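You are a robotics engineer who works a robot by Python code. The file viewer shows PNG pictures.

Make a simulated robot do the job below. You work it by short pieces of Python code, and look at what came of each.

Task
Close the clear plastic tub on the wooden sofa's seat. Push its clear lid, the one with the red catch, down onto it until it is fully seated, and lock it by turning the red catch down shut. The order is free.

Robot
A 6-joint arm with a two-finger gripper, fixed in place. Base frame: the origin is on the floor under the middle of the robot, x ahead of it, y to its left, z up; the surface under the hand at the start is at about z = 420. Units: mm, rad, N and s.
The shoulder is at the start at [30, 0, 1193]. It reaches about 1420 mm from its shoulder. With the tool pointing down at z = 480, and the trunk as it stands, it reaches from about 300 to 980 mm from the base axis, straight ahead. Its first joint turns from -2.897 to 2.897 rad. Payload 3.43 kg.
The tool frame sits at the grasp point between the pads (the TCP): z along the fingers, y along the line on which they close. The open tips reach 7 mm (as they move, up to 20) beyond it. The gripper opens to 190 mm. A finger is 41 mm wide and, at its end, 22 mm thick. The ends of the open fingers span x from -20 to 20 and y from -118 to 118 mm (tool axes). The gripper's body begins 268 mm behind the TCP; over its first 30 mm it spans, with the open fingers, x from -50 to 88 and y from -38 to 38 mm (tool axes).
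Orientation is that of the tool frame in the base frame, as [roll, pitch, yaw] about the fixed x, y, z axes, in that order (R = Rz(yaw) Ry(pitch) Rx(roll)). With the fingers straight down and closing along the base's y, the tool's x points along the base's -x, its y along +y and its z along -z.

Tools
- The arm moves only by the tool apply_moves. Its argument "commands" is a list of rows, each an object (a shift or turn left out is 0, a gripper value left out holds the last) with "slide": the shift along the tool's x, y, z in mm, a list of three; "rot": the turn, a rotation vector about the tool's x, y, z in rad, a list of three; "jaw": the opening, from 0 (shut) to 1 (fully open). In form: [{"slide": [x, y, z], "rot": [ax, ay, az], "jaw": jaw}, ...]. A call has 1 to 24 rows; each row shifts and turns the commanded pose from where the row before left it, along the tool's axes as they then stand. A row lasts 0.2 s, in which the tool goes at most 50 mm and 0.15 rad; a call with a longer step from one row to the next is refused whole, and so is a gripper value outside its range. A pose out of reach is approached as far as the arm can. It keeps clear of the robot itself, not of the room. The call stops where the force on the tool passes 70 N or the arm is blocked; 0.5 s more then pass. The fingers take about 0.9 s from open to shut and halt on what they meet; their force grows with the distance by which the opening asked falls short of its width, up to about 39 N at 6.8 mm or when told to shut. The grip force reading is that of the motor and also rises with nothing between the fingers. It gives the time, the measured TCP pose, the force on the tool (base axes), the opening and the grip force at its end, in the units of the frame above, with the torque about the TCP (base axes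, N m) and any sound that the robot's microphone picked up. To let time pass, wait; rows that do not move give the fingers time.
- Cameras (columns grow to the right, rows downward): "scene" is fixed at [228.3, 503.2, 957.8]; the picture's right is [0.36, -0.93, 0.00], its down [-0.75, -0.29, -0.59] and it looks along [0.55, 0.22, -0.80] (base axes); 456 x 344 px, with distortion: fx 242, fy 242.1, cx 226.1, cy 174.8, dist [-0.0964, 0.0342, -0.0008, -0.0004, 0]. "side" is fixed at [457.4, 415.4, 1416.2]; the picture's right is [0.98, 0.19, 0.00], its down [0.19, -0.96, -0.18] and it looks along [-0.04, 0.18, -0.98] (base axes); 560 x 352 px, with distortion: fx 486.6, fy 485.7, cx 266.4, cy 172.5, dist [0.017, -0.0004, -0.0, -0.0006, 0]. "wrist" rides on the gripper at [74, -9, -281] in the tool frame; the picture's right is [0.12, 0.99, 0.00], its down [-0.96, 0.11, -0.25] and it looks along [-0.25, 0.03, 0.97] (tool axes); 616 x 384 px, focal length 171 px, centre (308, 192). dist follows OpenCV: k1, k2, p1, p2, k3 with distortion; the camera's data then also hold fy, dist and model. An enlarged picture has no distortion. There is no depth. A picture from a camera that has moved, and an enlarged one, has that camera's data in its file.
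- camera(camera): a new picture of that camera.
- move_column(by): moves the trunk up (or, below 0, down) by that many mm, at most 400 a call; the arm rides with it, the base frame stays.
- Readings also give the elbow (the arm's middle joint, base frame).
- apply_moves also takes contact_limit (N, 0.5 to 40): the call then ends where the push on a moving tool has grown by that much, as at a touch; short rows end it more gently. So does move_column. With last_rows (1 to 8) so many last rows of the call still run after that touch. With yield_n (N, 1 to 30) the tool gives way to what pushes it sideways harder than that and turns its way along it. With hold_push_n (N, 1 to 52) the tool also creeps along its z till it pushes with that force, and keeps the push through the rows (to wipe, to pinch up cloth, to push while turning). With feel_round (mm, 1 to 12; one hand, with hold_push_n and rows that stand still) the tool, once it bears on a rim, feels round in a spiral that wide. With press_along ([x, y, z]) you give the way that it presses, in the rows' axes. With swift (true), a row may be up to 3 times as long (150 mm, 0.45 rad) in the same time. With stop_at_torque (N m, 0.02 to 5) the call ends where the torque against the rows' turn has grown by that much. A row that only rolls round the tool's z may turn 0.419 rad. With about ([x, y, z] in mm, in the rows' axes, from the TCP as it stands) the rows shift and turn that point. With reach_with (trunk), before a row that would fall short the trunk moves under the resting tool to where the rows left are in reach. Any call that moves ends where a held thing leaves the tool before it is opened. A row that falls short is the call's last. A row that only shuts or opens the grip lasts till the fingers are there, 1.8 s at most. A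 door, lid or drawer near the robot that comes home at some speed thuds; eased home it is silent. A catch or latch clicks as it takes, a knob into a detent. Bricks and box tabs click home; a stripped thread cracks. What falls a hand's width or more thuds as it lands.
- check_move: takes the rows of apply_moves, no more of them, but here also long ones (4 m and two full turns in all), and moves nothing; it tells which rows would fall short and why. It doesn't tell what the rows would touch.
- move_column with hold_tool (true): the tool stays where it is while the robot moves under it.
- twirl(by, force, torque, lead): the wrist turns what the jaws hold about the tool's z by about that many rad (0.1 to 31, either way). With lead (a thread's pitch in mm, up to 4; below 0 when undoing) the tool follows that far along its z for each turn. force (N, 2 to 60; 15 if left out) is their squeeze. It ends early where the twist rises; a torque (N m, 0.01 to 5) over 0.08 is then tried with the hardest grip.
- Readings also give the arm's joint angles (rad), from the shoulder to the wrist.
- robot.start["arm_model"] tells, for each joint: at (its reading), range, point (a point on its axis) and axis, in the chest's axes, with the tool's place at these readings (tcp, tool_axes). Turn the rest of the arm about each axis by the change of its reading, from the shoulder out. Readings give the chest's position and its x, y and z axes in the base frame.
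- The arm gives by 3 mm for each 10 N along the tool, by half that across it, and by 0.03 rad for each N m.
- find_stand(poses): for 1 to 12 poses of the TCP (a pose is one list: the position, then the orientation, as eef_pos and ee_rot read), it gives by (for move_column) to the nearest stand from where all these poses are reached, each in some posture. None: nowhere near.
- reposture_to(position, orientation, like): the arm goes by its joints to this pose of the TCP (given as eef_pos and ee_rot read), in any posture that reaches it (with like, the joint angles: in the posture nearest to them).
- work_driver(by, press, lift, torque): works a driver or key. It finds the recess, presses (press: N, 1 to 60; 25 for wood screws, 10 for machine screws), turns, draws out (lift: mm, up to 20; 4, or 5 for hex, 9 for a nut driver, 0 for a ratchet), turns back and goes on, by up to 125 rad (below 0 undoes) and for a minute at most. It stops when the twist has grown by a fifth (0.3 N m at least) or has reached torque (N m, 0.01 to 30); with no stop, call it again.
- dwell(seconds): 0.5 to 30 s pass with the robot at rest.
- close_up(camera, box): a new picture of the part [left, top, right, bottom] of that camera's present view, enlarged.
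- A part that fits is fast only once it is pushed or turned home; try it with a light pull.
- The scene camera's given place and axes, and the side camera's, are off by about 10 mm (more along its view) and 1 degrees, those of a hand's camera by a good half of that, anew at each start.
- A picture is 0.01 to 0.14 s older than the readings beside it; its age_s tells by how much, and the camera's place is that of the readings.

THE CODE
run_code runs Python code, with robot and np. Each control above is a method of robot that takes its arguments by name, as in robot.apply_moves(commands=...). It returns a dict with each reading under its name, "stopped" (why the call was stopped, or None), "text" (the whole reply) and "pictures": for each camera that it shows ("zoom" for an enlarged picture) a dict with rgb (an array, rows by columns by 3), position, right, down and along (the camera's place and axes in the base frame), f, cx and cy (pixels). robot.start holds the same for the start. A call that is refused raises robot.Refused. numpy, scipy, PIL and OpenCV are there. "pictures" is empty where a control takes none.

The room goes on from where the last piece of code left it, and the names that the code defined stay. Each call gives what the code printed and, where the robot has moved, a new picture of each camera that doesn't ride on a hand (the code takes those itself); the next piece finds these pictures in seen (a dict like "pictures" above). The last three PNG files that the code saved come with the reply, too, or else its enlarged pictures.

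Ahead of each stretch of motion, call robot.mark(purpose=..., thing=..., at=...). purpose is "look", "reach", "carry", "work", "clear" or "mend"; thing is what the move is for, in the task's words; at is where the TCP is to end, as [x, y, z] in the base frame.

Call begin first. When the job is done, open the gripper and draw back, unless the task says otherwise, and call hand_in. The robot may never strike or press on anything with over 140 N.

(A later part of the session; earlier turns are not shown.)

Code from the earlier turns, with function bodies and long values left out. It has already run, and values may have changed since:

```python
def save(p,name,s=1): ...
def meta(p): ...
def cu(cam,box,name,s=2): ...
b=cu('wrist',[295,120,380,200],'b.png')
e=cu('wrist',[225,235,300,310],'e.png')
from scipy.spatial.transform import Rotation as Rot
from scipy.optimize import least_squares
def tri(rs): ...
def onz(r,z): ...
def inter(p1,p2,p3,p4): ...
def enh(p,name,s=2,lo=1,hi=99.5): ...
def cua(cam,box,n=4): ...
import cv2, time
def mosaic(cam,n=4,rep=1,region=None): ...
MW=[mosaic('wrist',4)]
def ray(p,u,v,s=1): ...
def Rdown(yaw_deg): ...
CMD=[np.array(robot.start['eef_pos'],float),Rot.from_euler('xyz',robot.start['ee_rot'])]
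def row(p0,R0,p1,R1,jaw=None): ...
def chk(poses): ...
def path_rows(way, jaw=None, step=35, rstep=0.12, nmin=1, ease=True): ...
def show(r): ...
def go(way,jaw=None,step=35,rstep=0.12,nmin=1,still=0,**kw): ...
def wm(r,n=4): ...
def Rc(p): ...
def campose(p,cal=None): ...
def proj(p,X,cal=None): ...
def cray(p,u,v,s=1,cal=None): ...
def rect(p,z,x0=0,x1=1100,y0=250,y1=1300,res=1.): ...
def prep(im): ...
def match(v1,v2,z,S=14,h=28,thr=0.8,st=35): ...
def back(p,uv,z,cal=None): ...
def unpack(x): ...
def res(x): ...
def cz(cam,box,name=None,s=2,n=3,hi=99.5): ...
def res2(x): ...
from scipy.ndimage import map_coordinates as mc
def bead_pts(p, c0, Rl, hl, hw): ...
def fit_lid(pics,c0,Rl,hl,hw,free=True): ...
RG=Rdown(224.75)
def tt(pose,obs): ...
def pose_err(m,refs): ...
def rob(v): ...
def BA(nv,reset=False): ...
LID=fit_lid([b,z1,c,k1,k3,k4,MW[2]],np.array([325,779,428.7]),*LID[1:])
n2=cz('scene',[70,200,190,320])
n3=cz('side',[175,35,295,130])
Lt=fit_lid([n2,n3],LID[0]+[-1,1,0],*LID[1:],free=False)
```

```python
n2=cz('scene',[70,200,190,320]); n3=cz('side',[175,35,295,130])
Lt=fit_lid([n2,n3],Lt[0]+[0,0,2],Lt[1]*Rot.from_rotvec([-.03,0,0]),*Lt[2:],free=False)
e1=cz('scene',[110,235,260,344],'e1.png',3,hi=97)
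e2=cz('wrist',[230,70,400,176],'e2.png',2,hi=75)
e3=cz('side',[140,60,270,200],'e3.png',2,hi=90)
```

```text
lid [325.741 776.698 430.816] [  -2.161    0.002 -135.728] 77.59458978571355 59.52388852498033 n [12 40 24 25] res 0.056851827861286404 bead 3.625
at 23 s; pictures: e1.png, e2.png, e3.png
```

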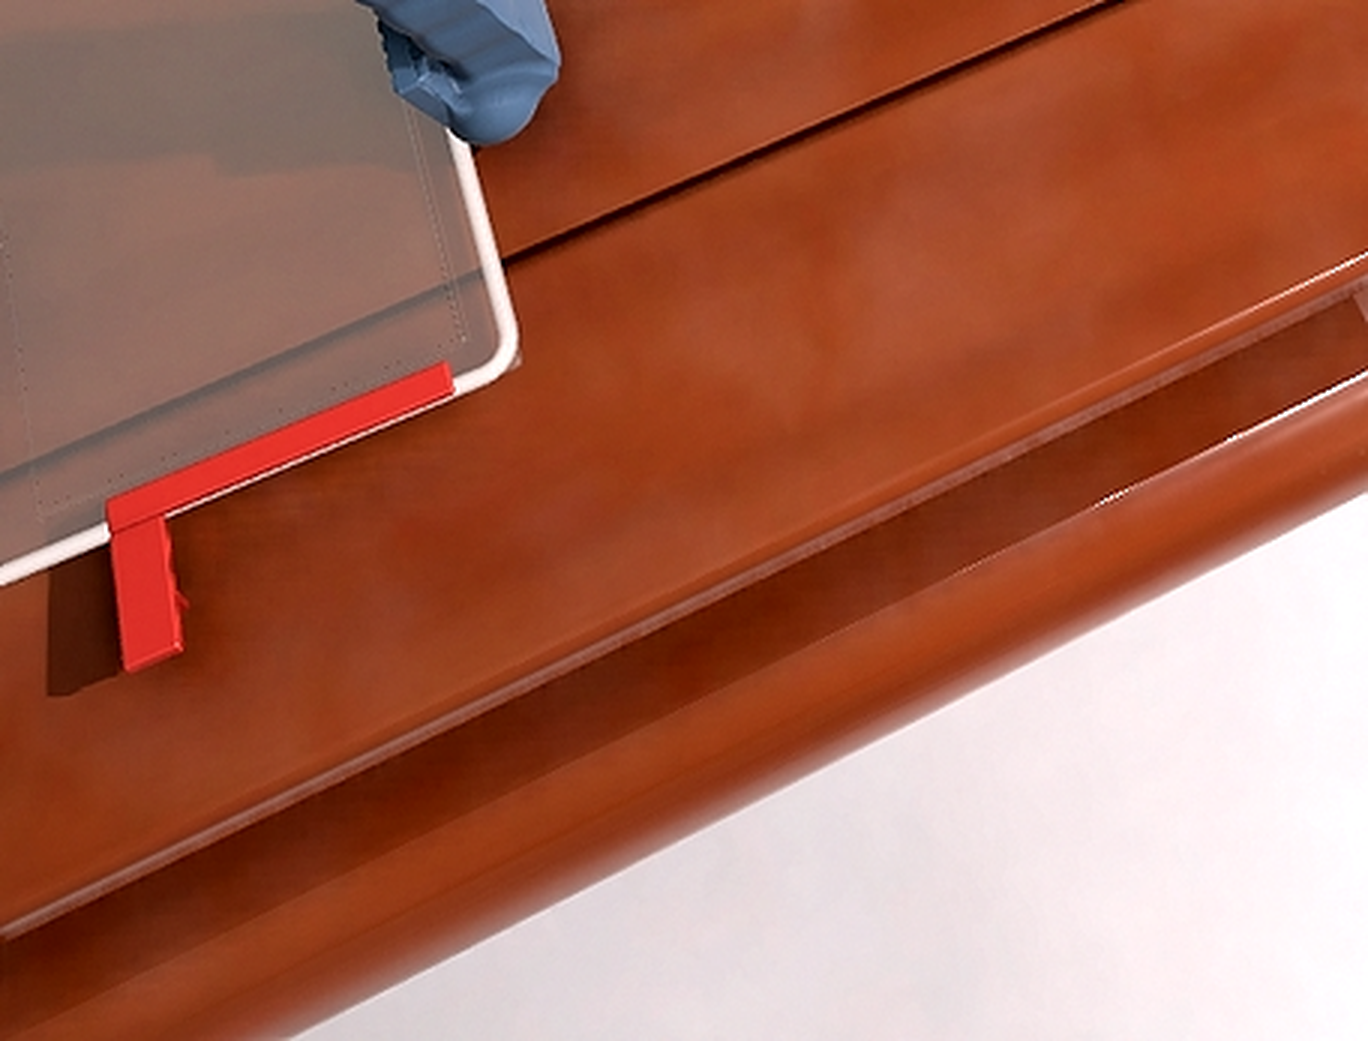

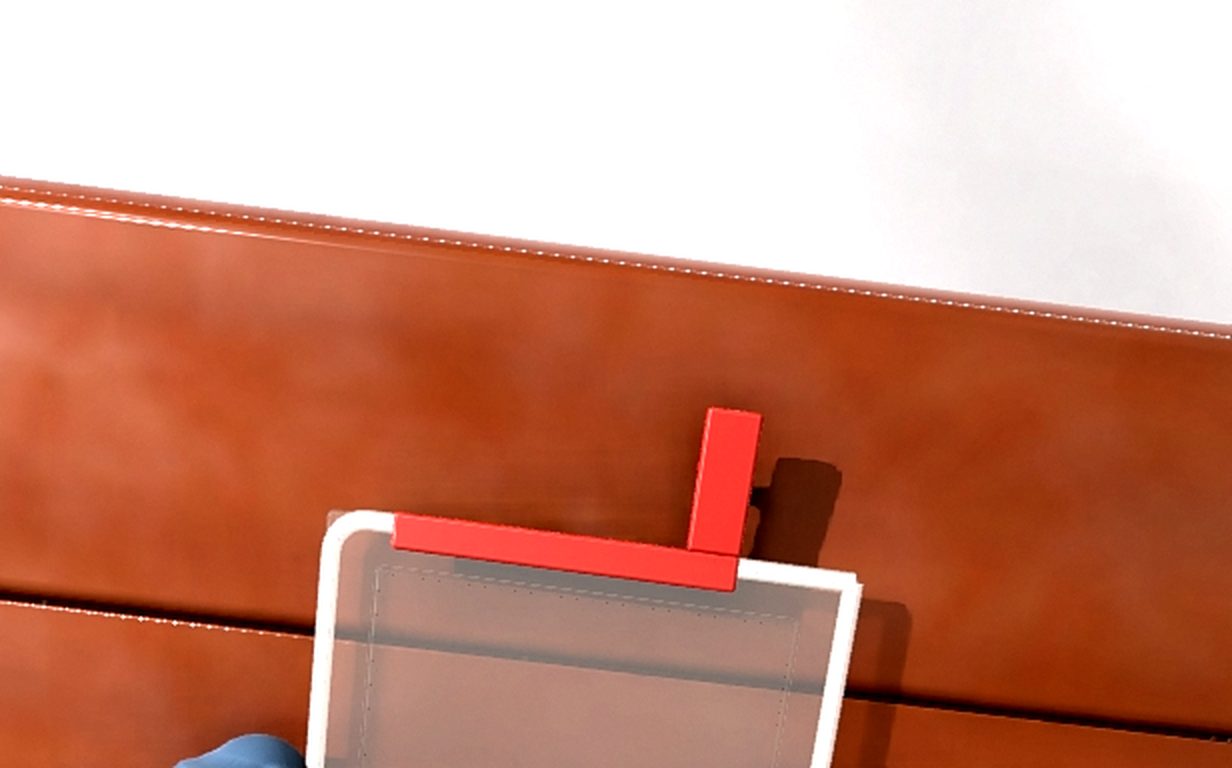

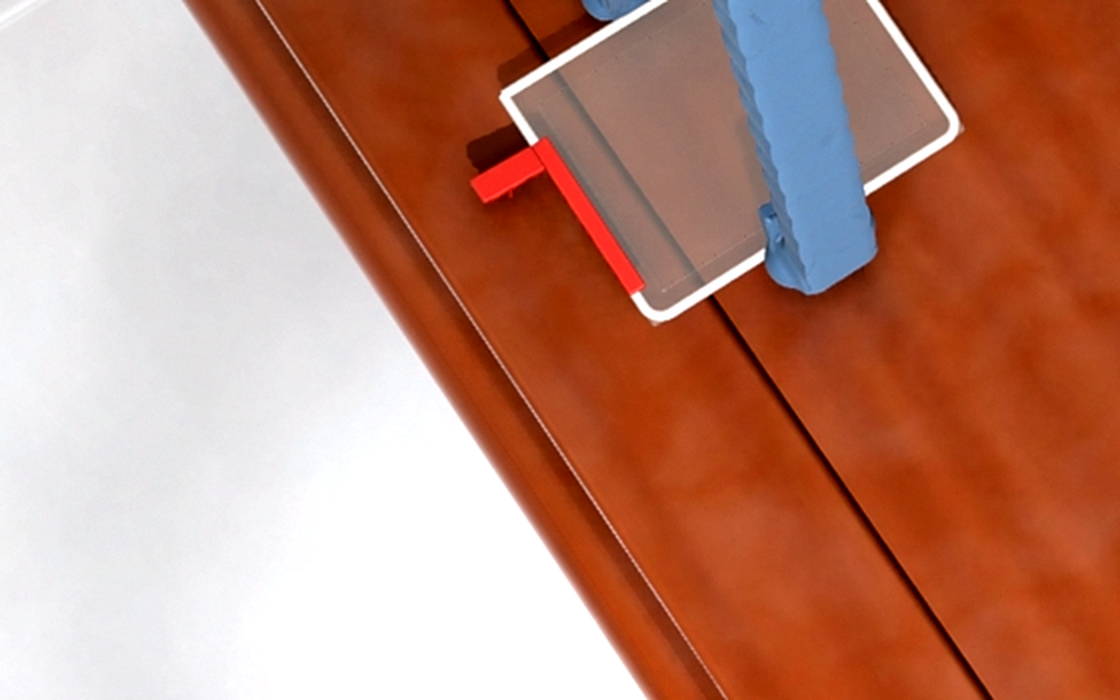

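```python
def B(p,u,v,s,z=420): return back(p,[(u+.5)/s-.5,(v+.5)/s-.5],z)
gA,gB=B(e3,520,14,2),B(e3,985,693,2); print('groove dir',np.degrees(np.arctan2(*(gB-gA)[1::-1])))
gA,gB=B(e1,510,261,3),B(e1,1110,2,3); print('groove dir',np.degrees(np.arctan2(*(gB-gA)[1::-1])))
tv=(gB-gA)/np.linalg.norm(gB-gA); un=np.array([tv[1],-tv[0],0]); print(un,np.degrees(np.arctan2(un[1],un[0])))
O=np.array([325.3,777.2,0])
def uz(p,u,v,s):
    o,dd=cray(p,u,v,s); return np.array([(o-O)@un,o[2]]),np.array([dd@un,dd[2]])
def pr(name,p,u,v,s):
    o,dd=uz(p,u,v,s); k=dd[0]/dd[1]; print(name,'u at z420 %.1f'%(o[0]+k*(420-o[1])),'du/dz %.3f'%k)
pr('scene groove',e1,800,137,3);pr('scene bevel start',e1,700,572,3);pr('scene bevel end',e1,700,608,3);pr('scene face bottom',e1,700,695,3);pr('scene silhouette',e1,700,831,3)
pr('side groove',e3,800,424,2);pr('side highlight',e3,500,362,2);pr('side face bottom',e3,484,372,2);pr('side sil',e3,450,403,2)
pr('wrist groove',e2,1000,714,2);pr('wrist sil',e2,700,259,2);pr('wrist hl',e2,700,271,2)
pr('w0 sil',b,200,154,2);pr('w0 hl',b,200,221,2)
```

```text
groove dir -45.364044003233005
groove dir -44.907348840059086
[-0.706 -0.708  0.   ] -134.9073488400591
scene groove u at z420 52.0 du/dz 0.376
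scene bevel start u at z420 137.6 du/dz 0.215
scene bevel end u at z420 144.6 du/dz 0.202
scene face bottom u at z420 161.0 du/dz 0.171
scene silhouette u at z420 185.3 du/dz 0.125
side groove u at z420 51.3 du/dz 0.116
side highlight u at z420 140.9 du/dz 0.025
side face bottom u at z420 148.9 du/dz 0.017
side sil u at z420 168.0 du/dz -0.002
wrist groove u at z420 50.3 du/dz 0.082
wrist sil u at z420 142.1 du/dz -0.222
wrist hl u at z420 139.7 du/dz -0.214
w0 sil u at z420 157.1 du/dz -0.092
w0 hl u at z420 141.2 du/dz -0.063
at 23 s; pictures: none, as the robot has not moved
```

```python
P0=np.array([323.9,777.8,0])
robot.mark(purpose='work',thing='clear lid with the red catch',at=list(P0+un*105+[0,0,438]))
r=go([(P0+un*35+[0,0,437.2],RG)],step=7)
n2=cz('scene',[70,210,200,340],'n2.png',3); n3=cz('side',[160,35,295,150])
Lt=fit_lid([n2,n3],Lt[0]+un*33,*Lt[1:],free=False); print((Lt[0]-O)@un)
cz('wrist',[235,105,385,245],'n1.png',2);
```

```text
clock: 24.9 | eef_pos: [300.2, 756.3, 440.6] | ee_rot: [-3.123, 0.005, -2.357] | contact_force: [2.1, 4.3, 10.6] | moment: [-0.37, -0.4, 0.18] | width: 118.4 | grip_force: 3.1 | trunk travel left (down, up): [-170.0, 270.0] | chest position: [0.3, -1.4, 1192.9]
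lid [302.444 754.909 430.912] [  -2.444    0.03  -135.25 ] 77.59458978571355 59.52388852498033 n [12 37 25 26] res 0.05539009421432457 bead 3.625
31.922899315474925
at 25 s; pictures: scene, side, n2.png, n1.png
```

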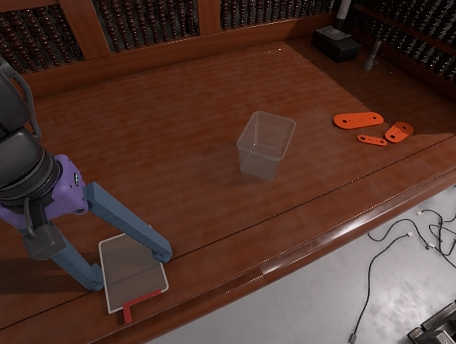

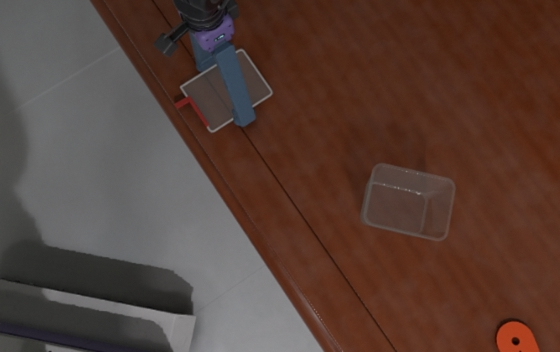

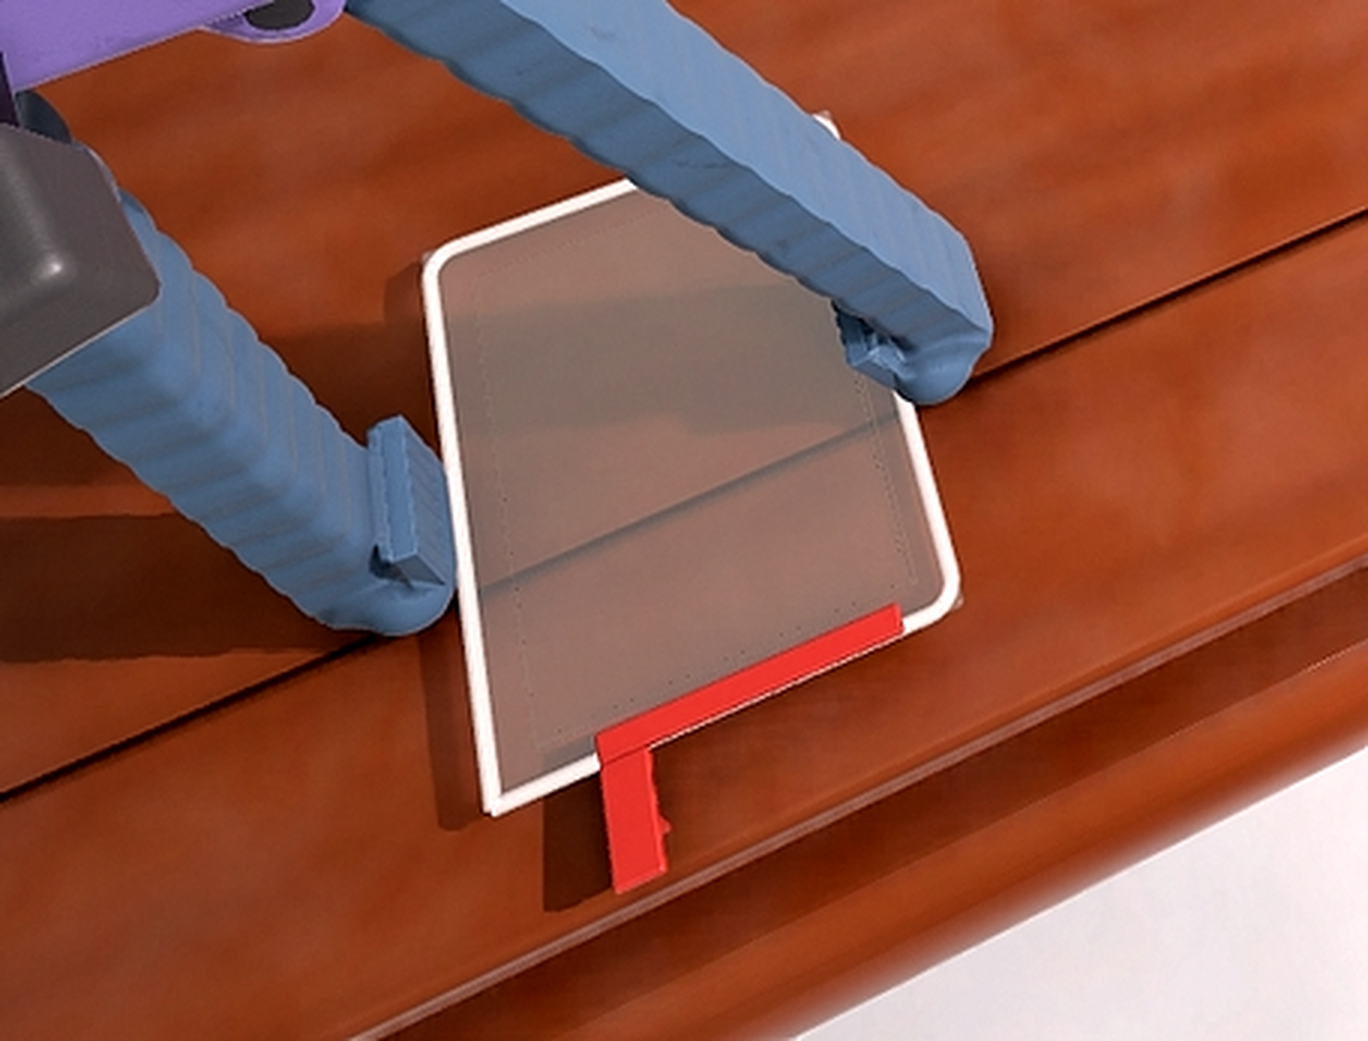

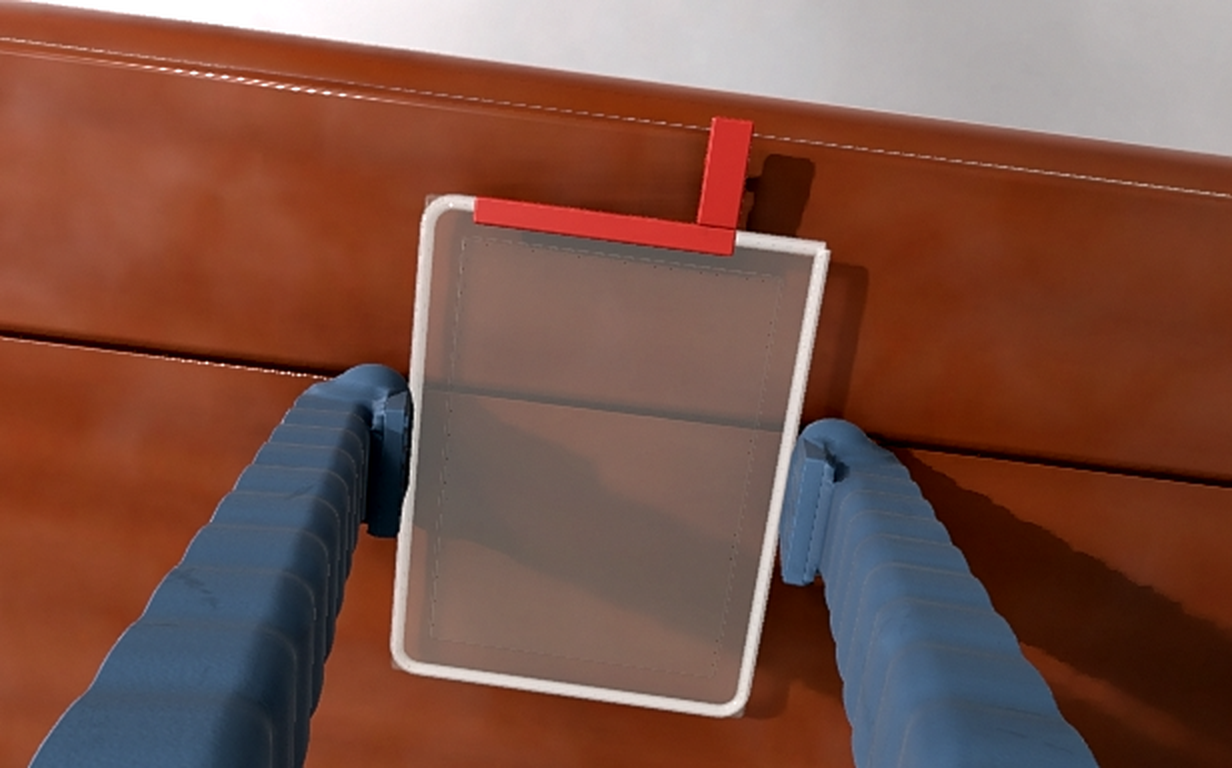

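```python
r=go([(P0+un*106+[0,0,438.8],RG)],step=9,still=1)
n2=cz('scene',[70,225,200,344],'n2.png',3); n3=cz('side',[135,50,280,165])
Lt=fit_lid([n2,n3],Lt[0]+un*72,*Lt[1:],free=False); print((Lt[0]-O)@un)
cz('wrist',[235,105,385,245],'n1.png',2);
```

```text
clock: 26.9 | eef_pos: [249.9, 706.4, 441.0] | ee_rot: [-3.128, 0.005, -2.356] | contact_force: [2.2, 3.5, 9.0] | moment: [-0.31, -0.32, 0.15] | width: 118.4 | grip_force: 2.4 | trunk travel left (down, up): [-170.0, 270.0] | chest position: [0.3, -1.3, 1192.9]
lid [252.278 705.636 431.323] [  -2.752    0.085 -135.39 ] 77.59458978571355 59.52388852498033 n [ 2 29 25 28] res 0.06294446223318077 bead 3.625
102.23573914086681
at 27 s; pictures: scene, side, n2.png, n1.png
```

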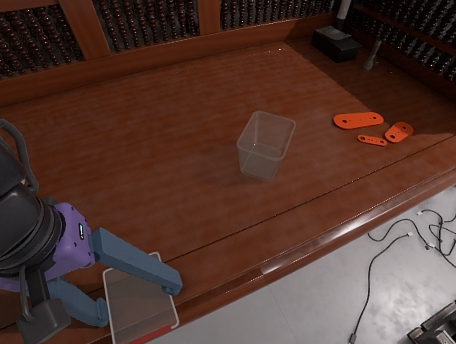

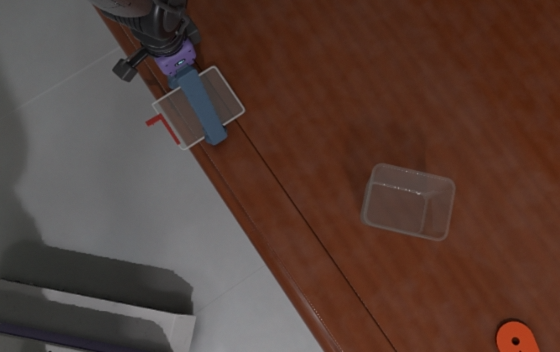

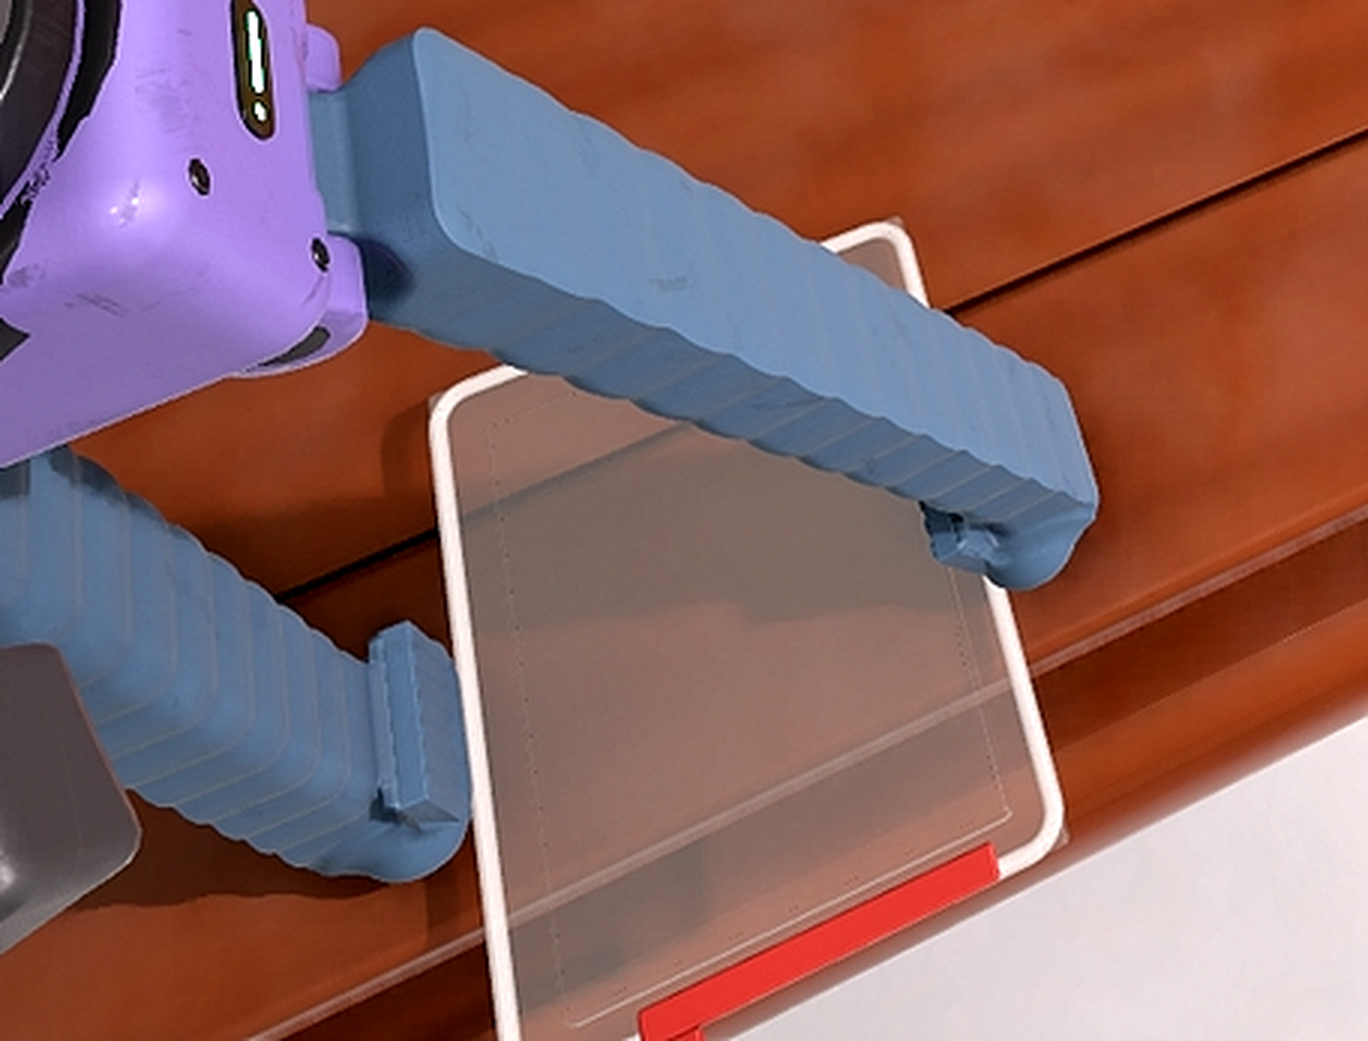

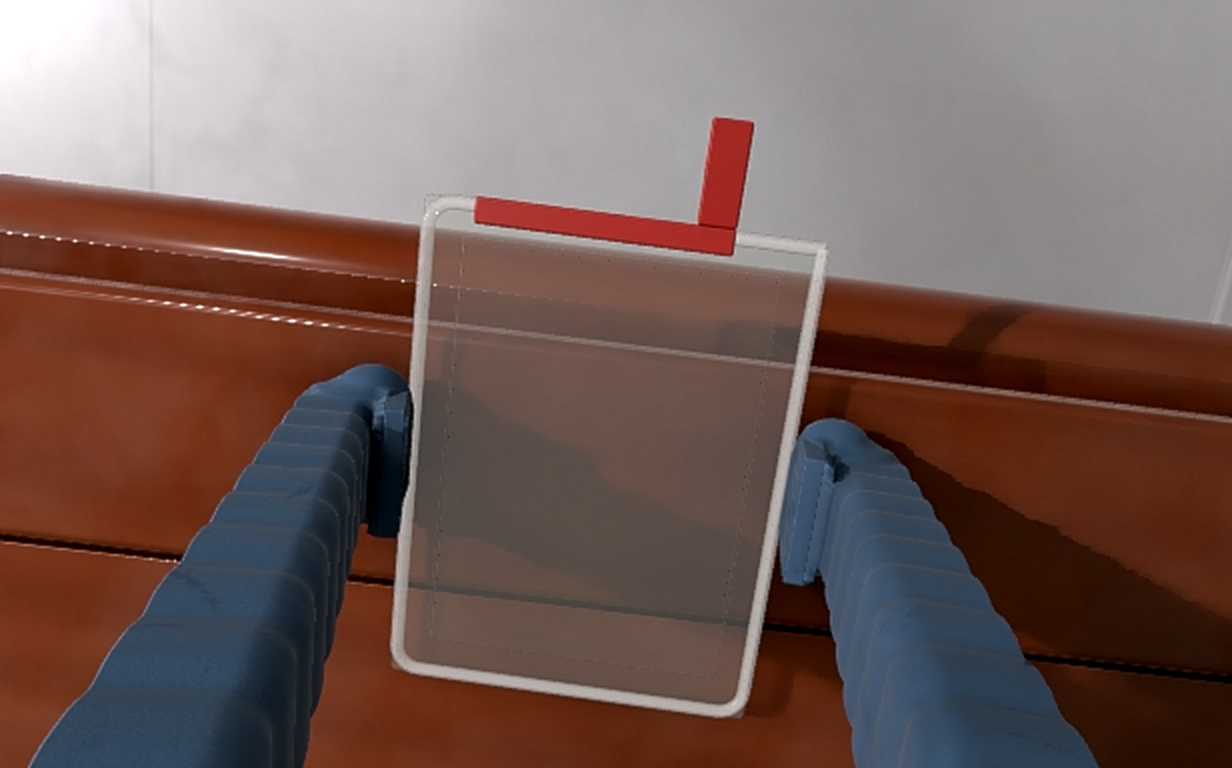

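```python
robot.mark(purpose='reach',thing='clear lid with the red catch',at=list(P0+un*169+[0,0,422]))
rows=path_rows([(P0+un*105.5+[0,0,441.3],RG)],step=1.0)+[{'slide':[0,0,0]},{'slide':[0,0,0],'jaw':124/190},{'slide':[0,0,0],'jaw':138/190}]
r=robot.apply_moves(commands=rows); show(r); CMD[0]=P0+un*105.5+[0,0,441.3]
n2=cz('scene',[70,225,200,344]); n3=cz('side',[135,50,280,165])
Lt=fit_lid([n2,n3],Lt[0]+un*2-[0,0,2],LID[1],*Lt[2:],free=False); print((Lt[0]-O)@un,(Lt[0]-O)@tv)
cz('wrist',[235,105,385,245],'n1.png',2);
```

```text
clock: 28.6 | eef_pos: [248.9, 701.9, 440.8] | ee_rot: [-3.14, -0.004, -2.366] | contact_force: [-0.1, 0.5, -0.3] | mean force: [0.22, 0.36, 0.72] | moment: [-0.07, 0.01, 0.0] | width: 137.9 | grip_force: 0.1 | trunk travel left (down, up): [-170.0, 270.0] | chest position: [0.4, -1.0, 1192.8]
lid [250.79  703.417 428.865] [  -0.061    0.2   -135.163] 77.59458978571355 59.52388852498033 n [ 0 30 27 39] res 0.052645835941513834 bead 3.625
104.85797066662752 -0.6832505912335016
at 29 s; pictures: scene, side, n1.png
```

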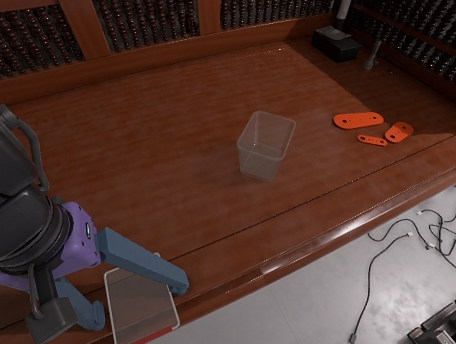

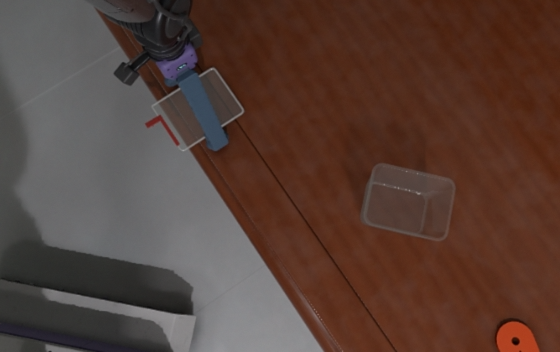

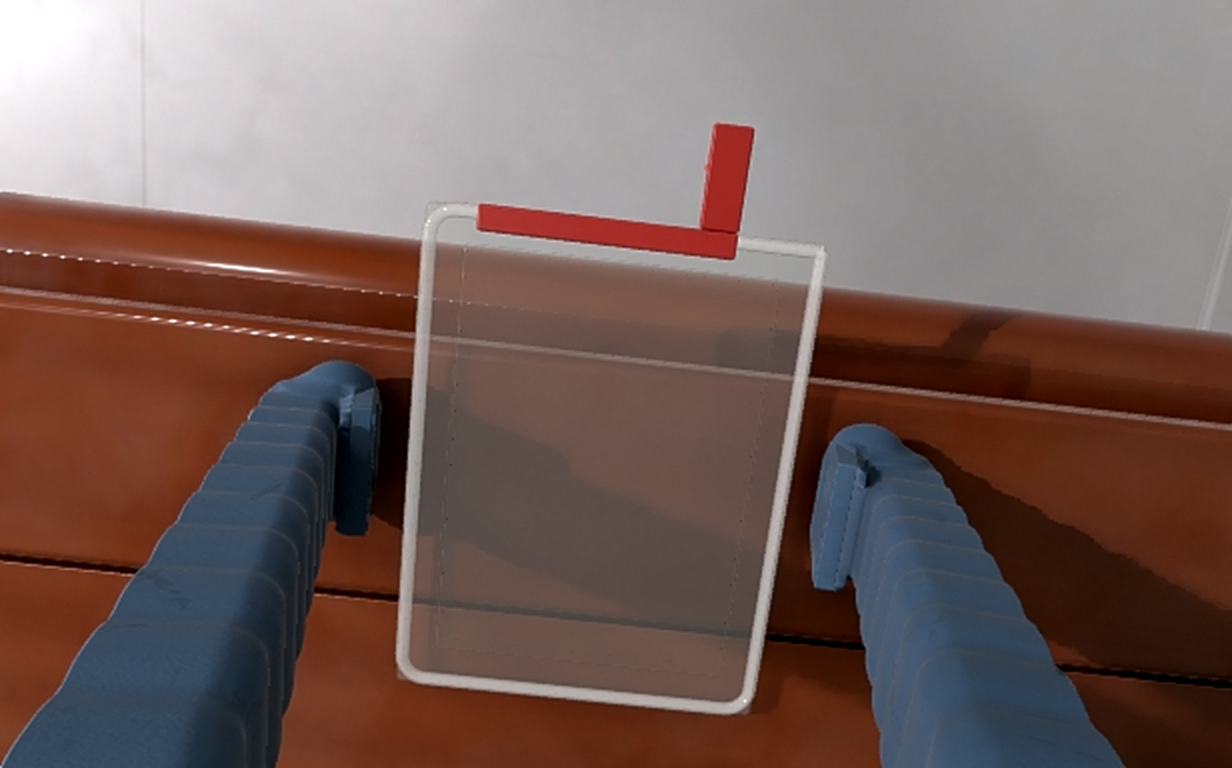

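```python
PG=P0+un*168
r=go([(PG+[0,0,439],RG)],step=16)
r=go([(PG+[0,0,420],RG)],step=3,contact_limit=4)
cz('wrist',[235,135,385,275],'n1.png',2); cz('side',[105,50,250,175],'n3.png',2);
```

```text
clock: 29.9 | eef_pos: [203.3, 658.5, 437.5] | ee_rot: [-3.14, -0.002, -2.366] | contact_force: [1.1, 0.3, -0.4] | moment: [-0.01, 0.02, 0.01] | width: 137.9 | grip_force: 0.0 | trunk travel left (down, up): [-170.0, 270.0] | chest position: [0.4, -1.0, 1192.8]
clock: 31.6 | eef_pos: [204.5, 658.6, 420.7] | ee_rot: [3.142, -0.005, -2.362] | contact_force: [0.9, -0.7, 0.4] | moment: [0.02, -0.01, 0.02] | width: 137.9 | grip_force: 0.1 | trunk travel left (down, up): [-170.0, 270.0] | chest position: [0.3, -1.1, 1192.8]
at 32 s; pictures: scene, side, n1.png, n3.png
```

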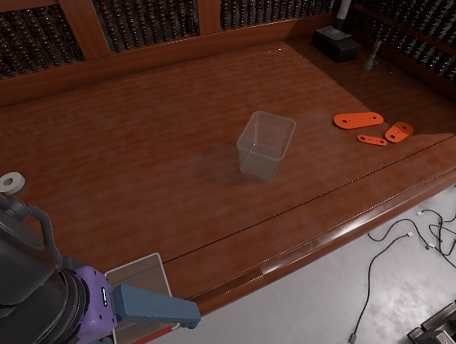

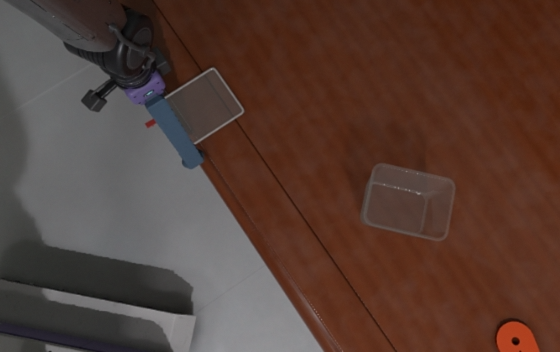

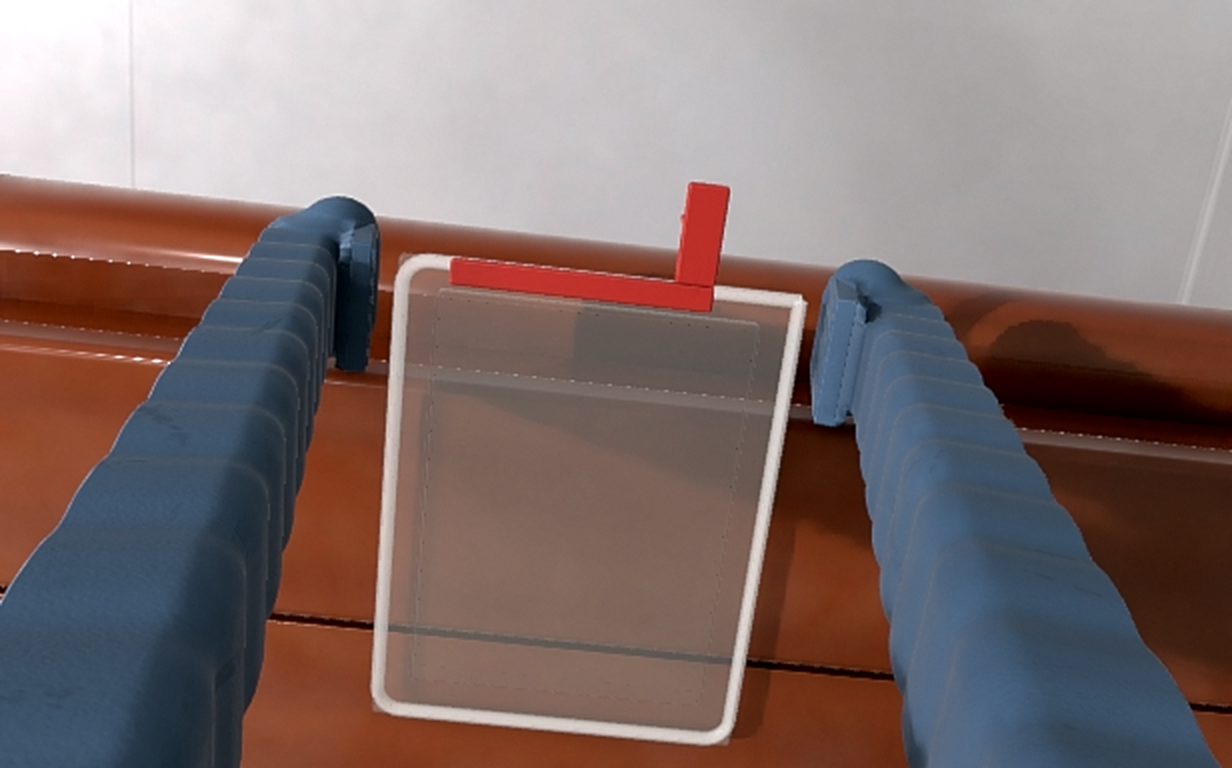

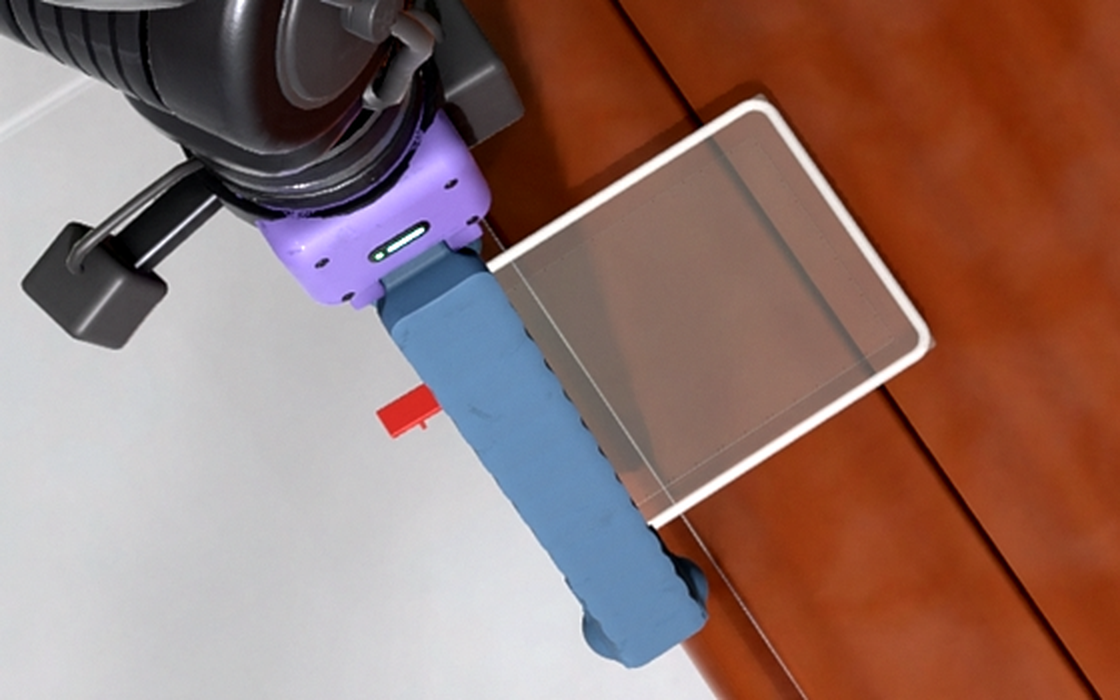

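```python
PG=P0+un*166.5
rows=path_rows([(PG+[0,0,420],RG)],jaw=130/190)+[{'slide':[0,0,0],'jaw':125/190},{'slide':[0,0,0],'jaw':119/190},{'slide':[0,0,0]},{'slide':[0,0,0]}]
r=robot.apply_moves(commands=rows); show(r); CMD[0]=PG+[0,0,420]
n1=cz('wrist',[235,135,385,275],'n1.png',2)
```

```text
clock: 33.1 | eef_pos: [206.4, 660.5, 420.0] | ee_rot: [-3.138, 0.003, -2.363] | contact_force: [-0.7, 0.5, 0.1] | mean force: [-0.03, 0.13, 0.2] | moment: [-0.01, 0.04, 0.02] | width: 124.8 | grip_force: 22.3 | trunk travel left (down, up): [-170.0, 270.0] | chest position: [0.3, -1.1, 1192.9]
at 33 s; pictures: scene, side, n1.png
```

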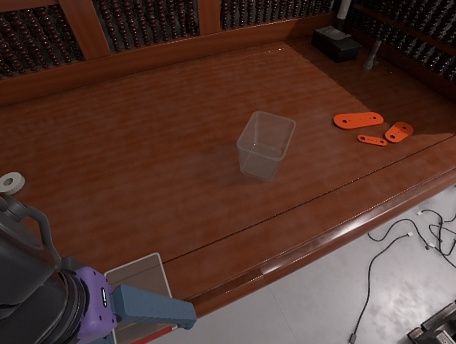

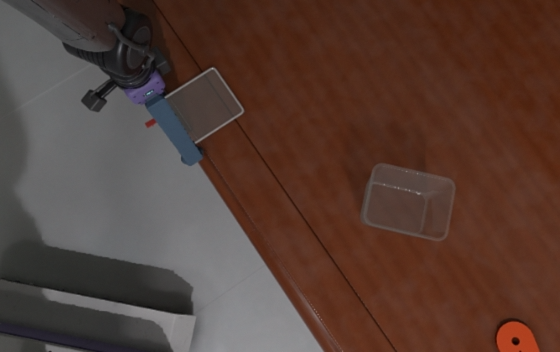

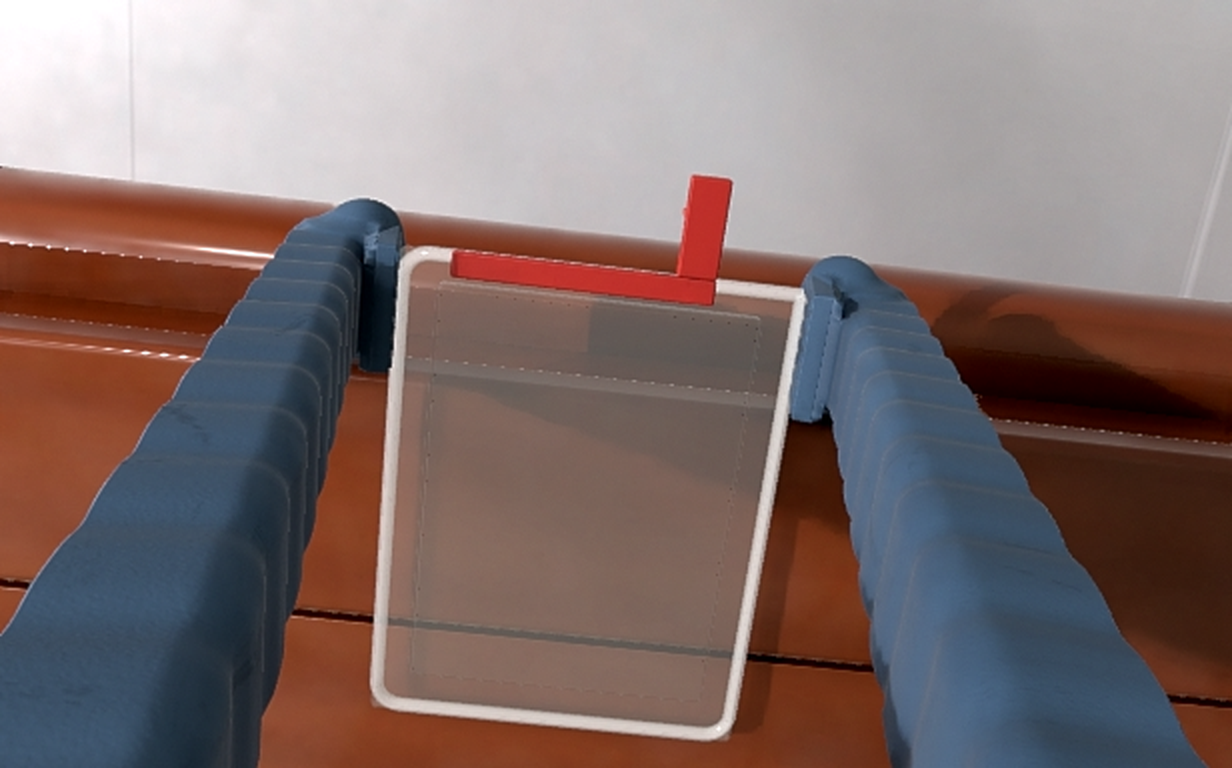

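```python
def lid_in_cam(p,Lg):
    Lf=fit_lid([p],*Lg,free=False); o,R=campose(p); return R.T@(Lf[0]-o),Rot.from_matrix(R.T)*Lf[1]
def lid_from_cam(p,LC):
    o,R=campose(p); return (o+R@LC[0],Rot.from_matrix(R)*LC[1],LID[2],LID[3])
LC0=lid_in_cam(n1,Lt); print(LC0[0],LC0[1].as_euler('xyz',degrees=True))
robot.mark(purpose='carry',thing='clear lid with the red catch',at=[626,576,560])
r=go([(PG+un*1+[0,0,432],RG),(PG+[0,0,450],RG)],step=9)
n1=cz('wrist',[235,135,385,275],'n1.png',2)
LC=lid_in_cam(n1,lid_from_cam(n1,LC0)); print(LC[0],LC[1].as_euler('xyz',degrees=True))
```

```text
lid [250.688 704.649 429.668] [   0.16     0.533 -135.243] 77.59458978571355 59.52388852498033 n [ 6 25 19 19] res 0.06566547844877382 bead 3.875
[ -9.197  62.843 299.158] [-178.154   14.295  -83.115]
clock: 34.6 | eef_pos: [205.8, 659.7, 448.9] | ee_rot: [-3.139, 0.002, -2.366] | contact_force: [-0.4, 0.2, 0.2] | moment: [-0.01, 0.0, -0.04] | width: 124.8 | grip_force: 22.3 | trunk travel left (down, up): [-170.0, 270.0] | chest position: [0.3, -1.0, 1192.8]
lid [251.623 703.211 459.204] [   0.141    0.44  -135.368] 77.59458978571355 59.52388852498033 n [ 6 25 20 19] res 0.06226115600643761 bead 3.8125
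[ -9.201  62.848 299.138] [-178.14    14.309  -83.097]
at 35 s; pictures: scene, side, n1.png
```

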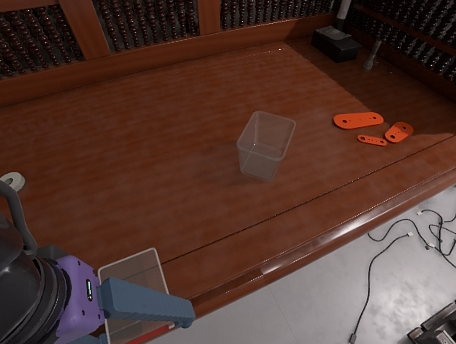

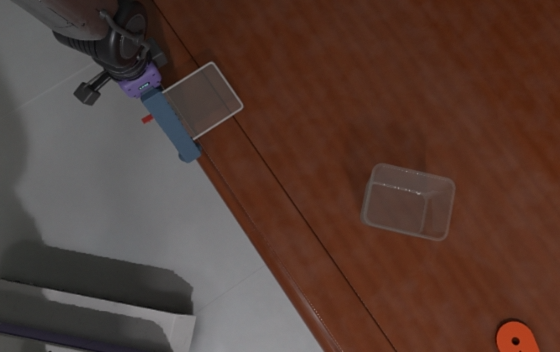

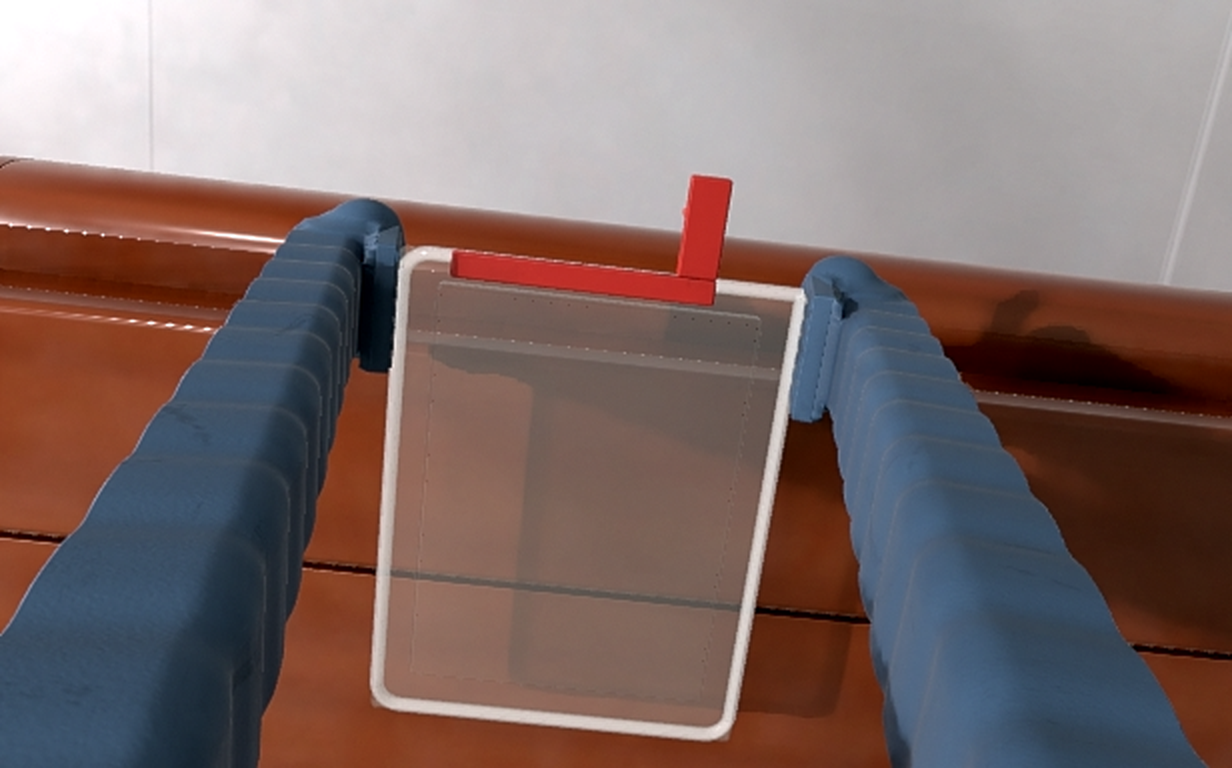

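```python
def fit_tub(pics,T,free=True,edges=(0,1,2,3),rng=4,quiet=False):
    T=np.array(T,float) # cx,cy,ztop,yaw,hl,hw,thick
    def line(T,k,o):
        R=Rot.from_euler('z',T[3]).as_matrix(); n=R@[(1,0,0),(-1,0,0),(0,1,0),(0,-1,0)][k]; t=np.cross([0,0,1],n)
        P=T[:3]+n*(T[4] if k<2 else T[5])
        if (o-P)@n>0: P=P-[0,0,T[6]]
        return P,n,t,(T[5] if k<2 else T[4])
    for it in range(2):
        obs=[]
        for ip,p in enumerate(pics):
            im=np.asarray(p['rgb'],float); g=cv2.GaussianBlur(im[...,2]/(im[...,0]+10),(0,0),.7); o=campose(p)[0]
            for k in edges:
                P,n,t,ht=line(T,k,o)
                if (o-P)@n>0.06*(o[2]-P[2]): continue  # wall seen beyond this edge
                for q0 in np.linspace(-ht+25,ht-25,4):
                    ss=np.linspace(-rng,rng,81); X=P+n*ss[:,None,None]+t*(q0+np.linspace(-6,6,13))[None,:,None]; uv=proj(p,X)
                    if uv.min()<1 or uv[...,0].max()>g.shape[1]-2 or uv[...,1].max()>g.shape[0]-2: continue
                    v=mc(g,[uv[...,1],uv[...,0]],order=1).mean(1)
                    if v.max()>.85: continue
                    dv=np.convolve(-np.gradient(v),np.ones(7)/7,'same'); i=dv.argmax()
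                    if 3<i<77 and v.max()-v.min()>.1: obs.append((k,*cray(p,*uv[i,6]),ip))
        idx=[0,1,2,3,4,5] if free else [0,1,3]
        def rs(x):
            T2=T.copy(); T2[idx]=x; out=[]
            for k,o,dd,_ in obs:
                P,n,t,ht=line(T2,k,o); m=np.cross(t,dd); out.append((P-o)@m/np.linalg.norm(m))
            return np.array(out)
        s_=least_squares(rs,T[idx],loss='soft_l1',f_scale=.2,x_scale=np.array([1,1,1,.01,1,1])[idx]); T[idx]=s_.x
    print('tub',T[:3],np.degrees(T[3]),T[4:],'n',np.bincount([o[0] for o in obs]),'res',np.std(s_.fun))
    return T
ts=cz('scene',[225,105,310,190],n=5); td=cz('side',[350,155,470,250],n=5)
TUB=fit_tub([ts,td,e,MW[1],MW[2],MW[3]],[688.4,573.2,532,np.radians(177.5),77.2,59.3,3])
Rm=Rot.from_euler('xyz',r['ee_rot']); Lw=lid_from_cam(n1,LC); off=Rm.inv().apply(Lw[0]-np.array(r['eef_pos'])); Rrel=Rm.inv()*Lw[1]
RT=Rot.from_euler('z',TUB[3])*Rrel.inv(); PH=np.array([TUB[0],TUB[1],568])-RT.apply(off); print(off,RT.as_euler('xyz',degrees=True),PH)
def curve(ctrl,R1,n):
    ctrl=[CMD[0]]+[np.array(c_,float) for c_ in ctrl]; dv=(CMD[1].inv()*R1).as_rotvec(); way=[]
    for i in range(1,n+1):
        u=i/n; s_=.35*u+.65*(3*u*u-2*u**3); c_=list(ctrl)
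        while len(c_)>1: c_=[a_*(1-s_)+b_*s_ for a_,b_ in zip(c_,c_[1:])]
        way.append((c_[0],CMD[1]*Rot.from_rotvec(dv*s_)))
    return way
way=curve([[260,690,600],[450,600,600],PH],RT,18)
print(np.array([w[0] for w in way]).round(0).tolist()); print(chk(way)); enh(td,'td.png',1)
```

```text
tub [1329.051  544.281  532.327] 177.42343732815888 [-564.36    59.168    3.   ] n [ 0 16  3  3] res 0.04470567908833799
[-63.202  -1.042 -10.175] [-179.991   -0.326  177.23 ] [1265.916  548.376  558.185]
[[211.0, 662.0, 461.0], [218.0, 664.0, 476.0], [229.0, 666.0, 493.0], [245.0, 666.0, 511.0], [267.0, 664.0, 528.0], [297.0, 660.0, 544.0], [337.0, 654.0, 558.0], [387.0, 645.0, 568.0], [450.0, 635.0, 576.0], [525.0, 623.0, 580.0], [612.0, 611.0, 582.0], [709.0, 598.0, 581.0], [813.0, 586.0, 579.0], [921.0, 575.0, 575.0], [1026.0, 566.0, 570.0], [1123.0, 558.0, 565.0], [1205.0, 552.0, 561.0], [1266.0, 548.0, 558.0]]
would fall short: row 14, 15, 16, 17, 18 (row 14: the arm is stretched; short by 97.0 mm and 0.052 rad; no clear posture reaches the last pose from here; with reach_with the robot looks for a place from which the rows are in reach)
at 35 s; pictures: scene, side, td.png
```

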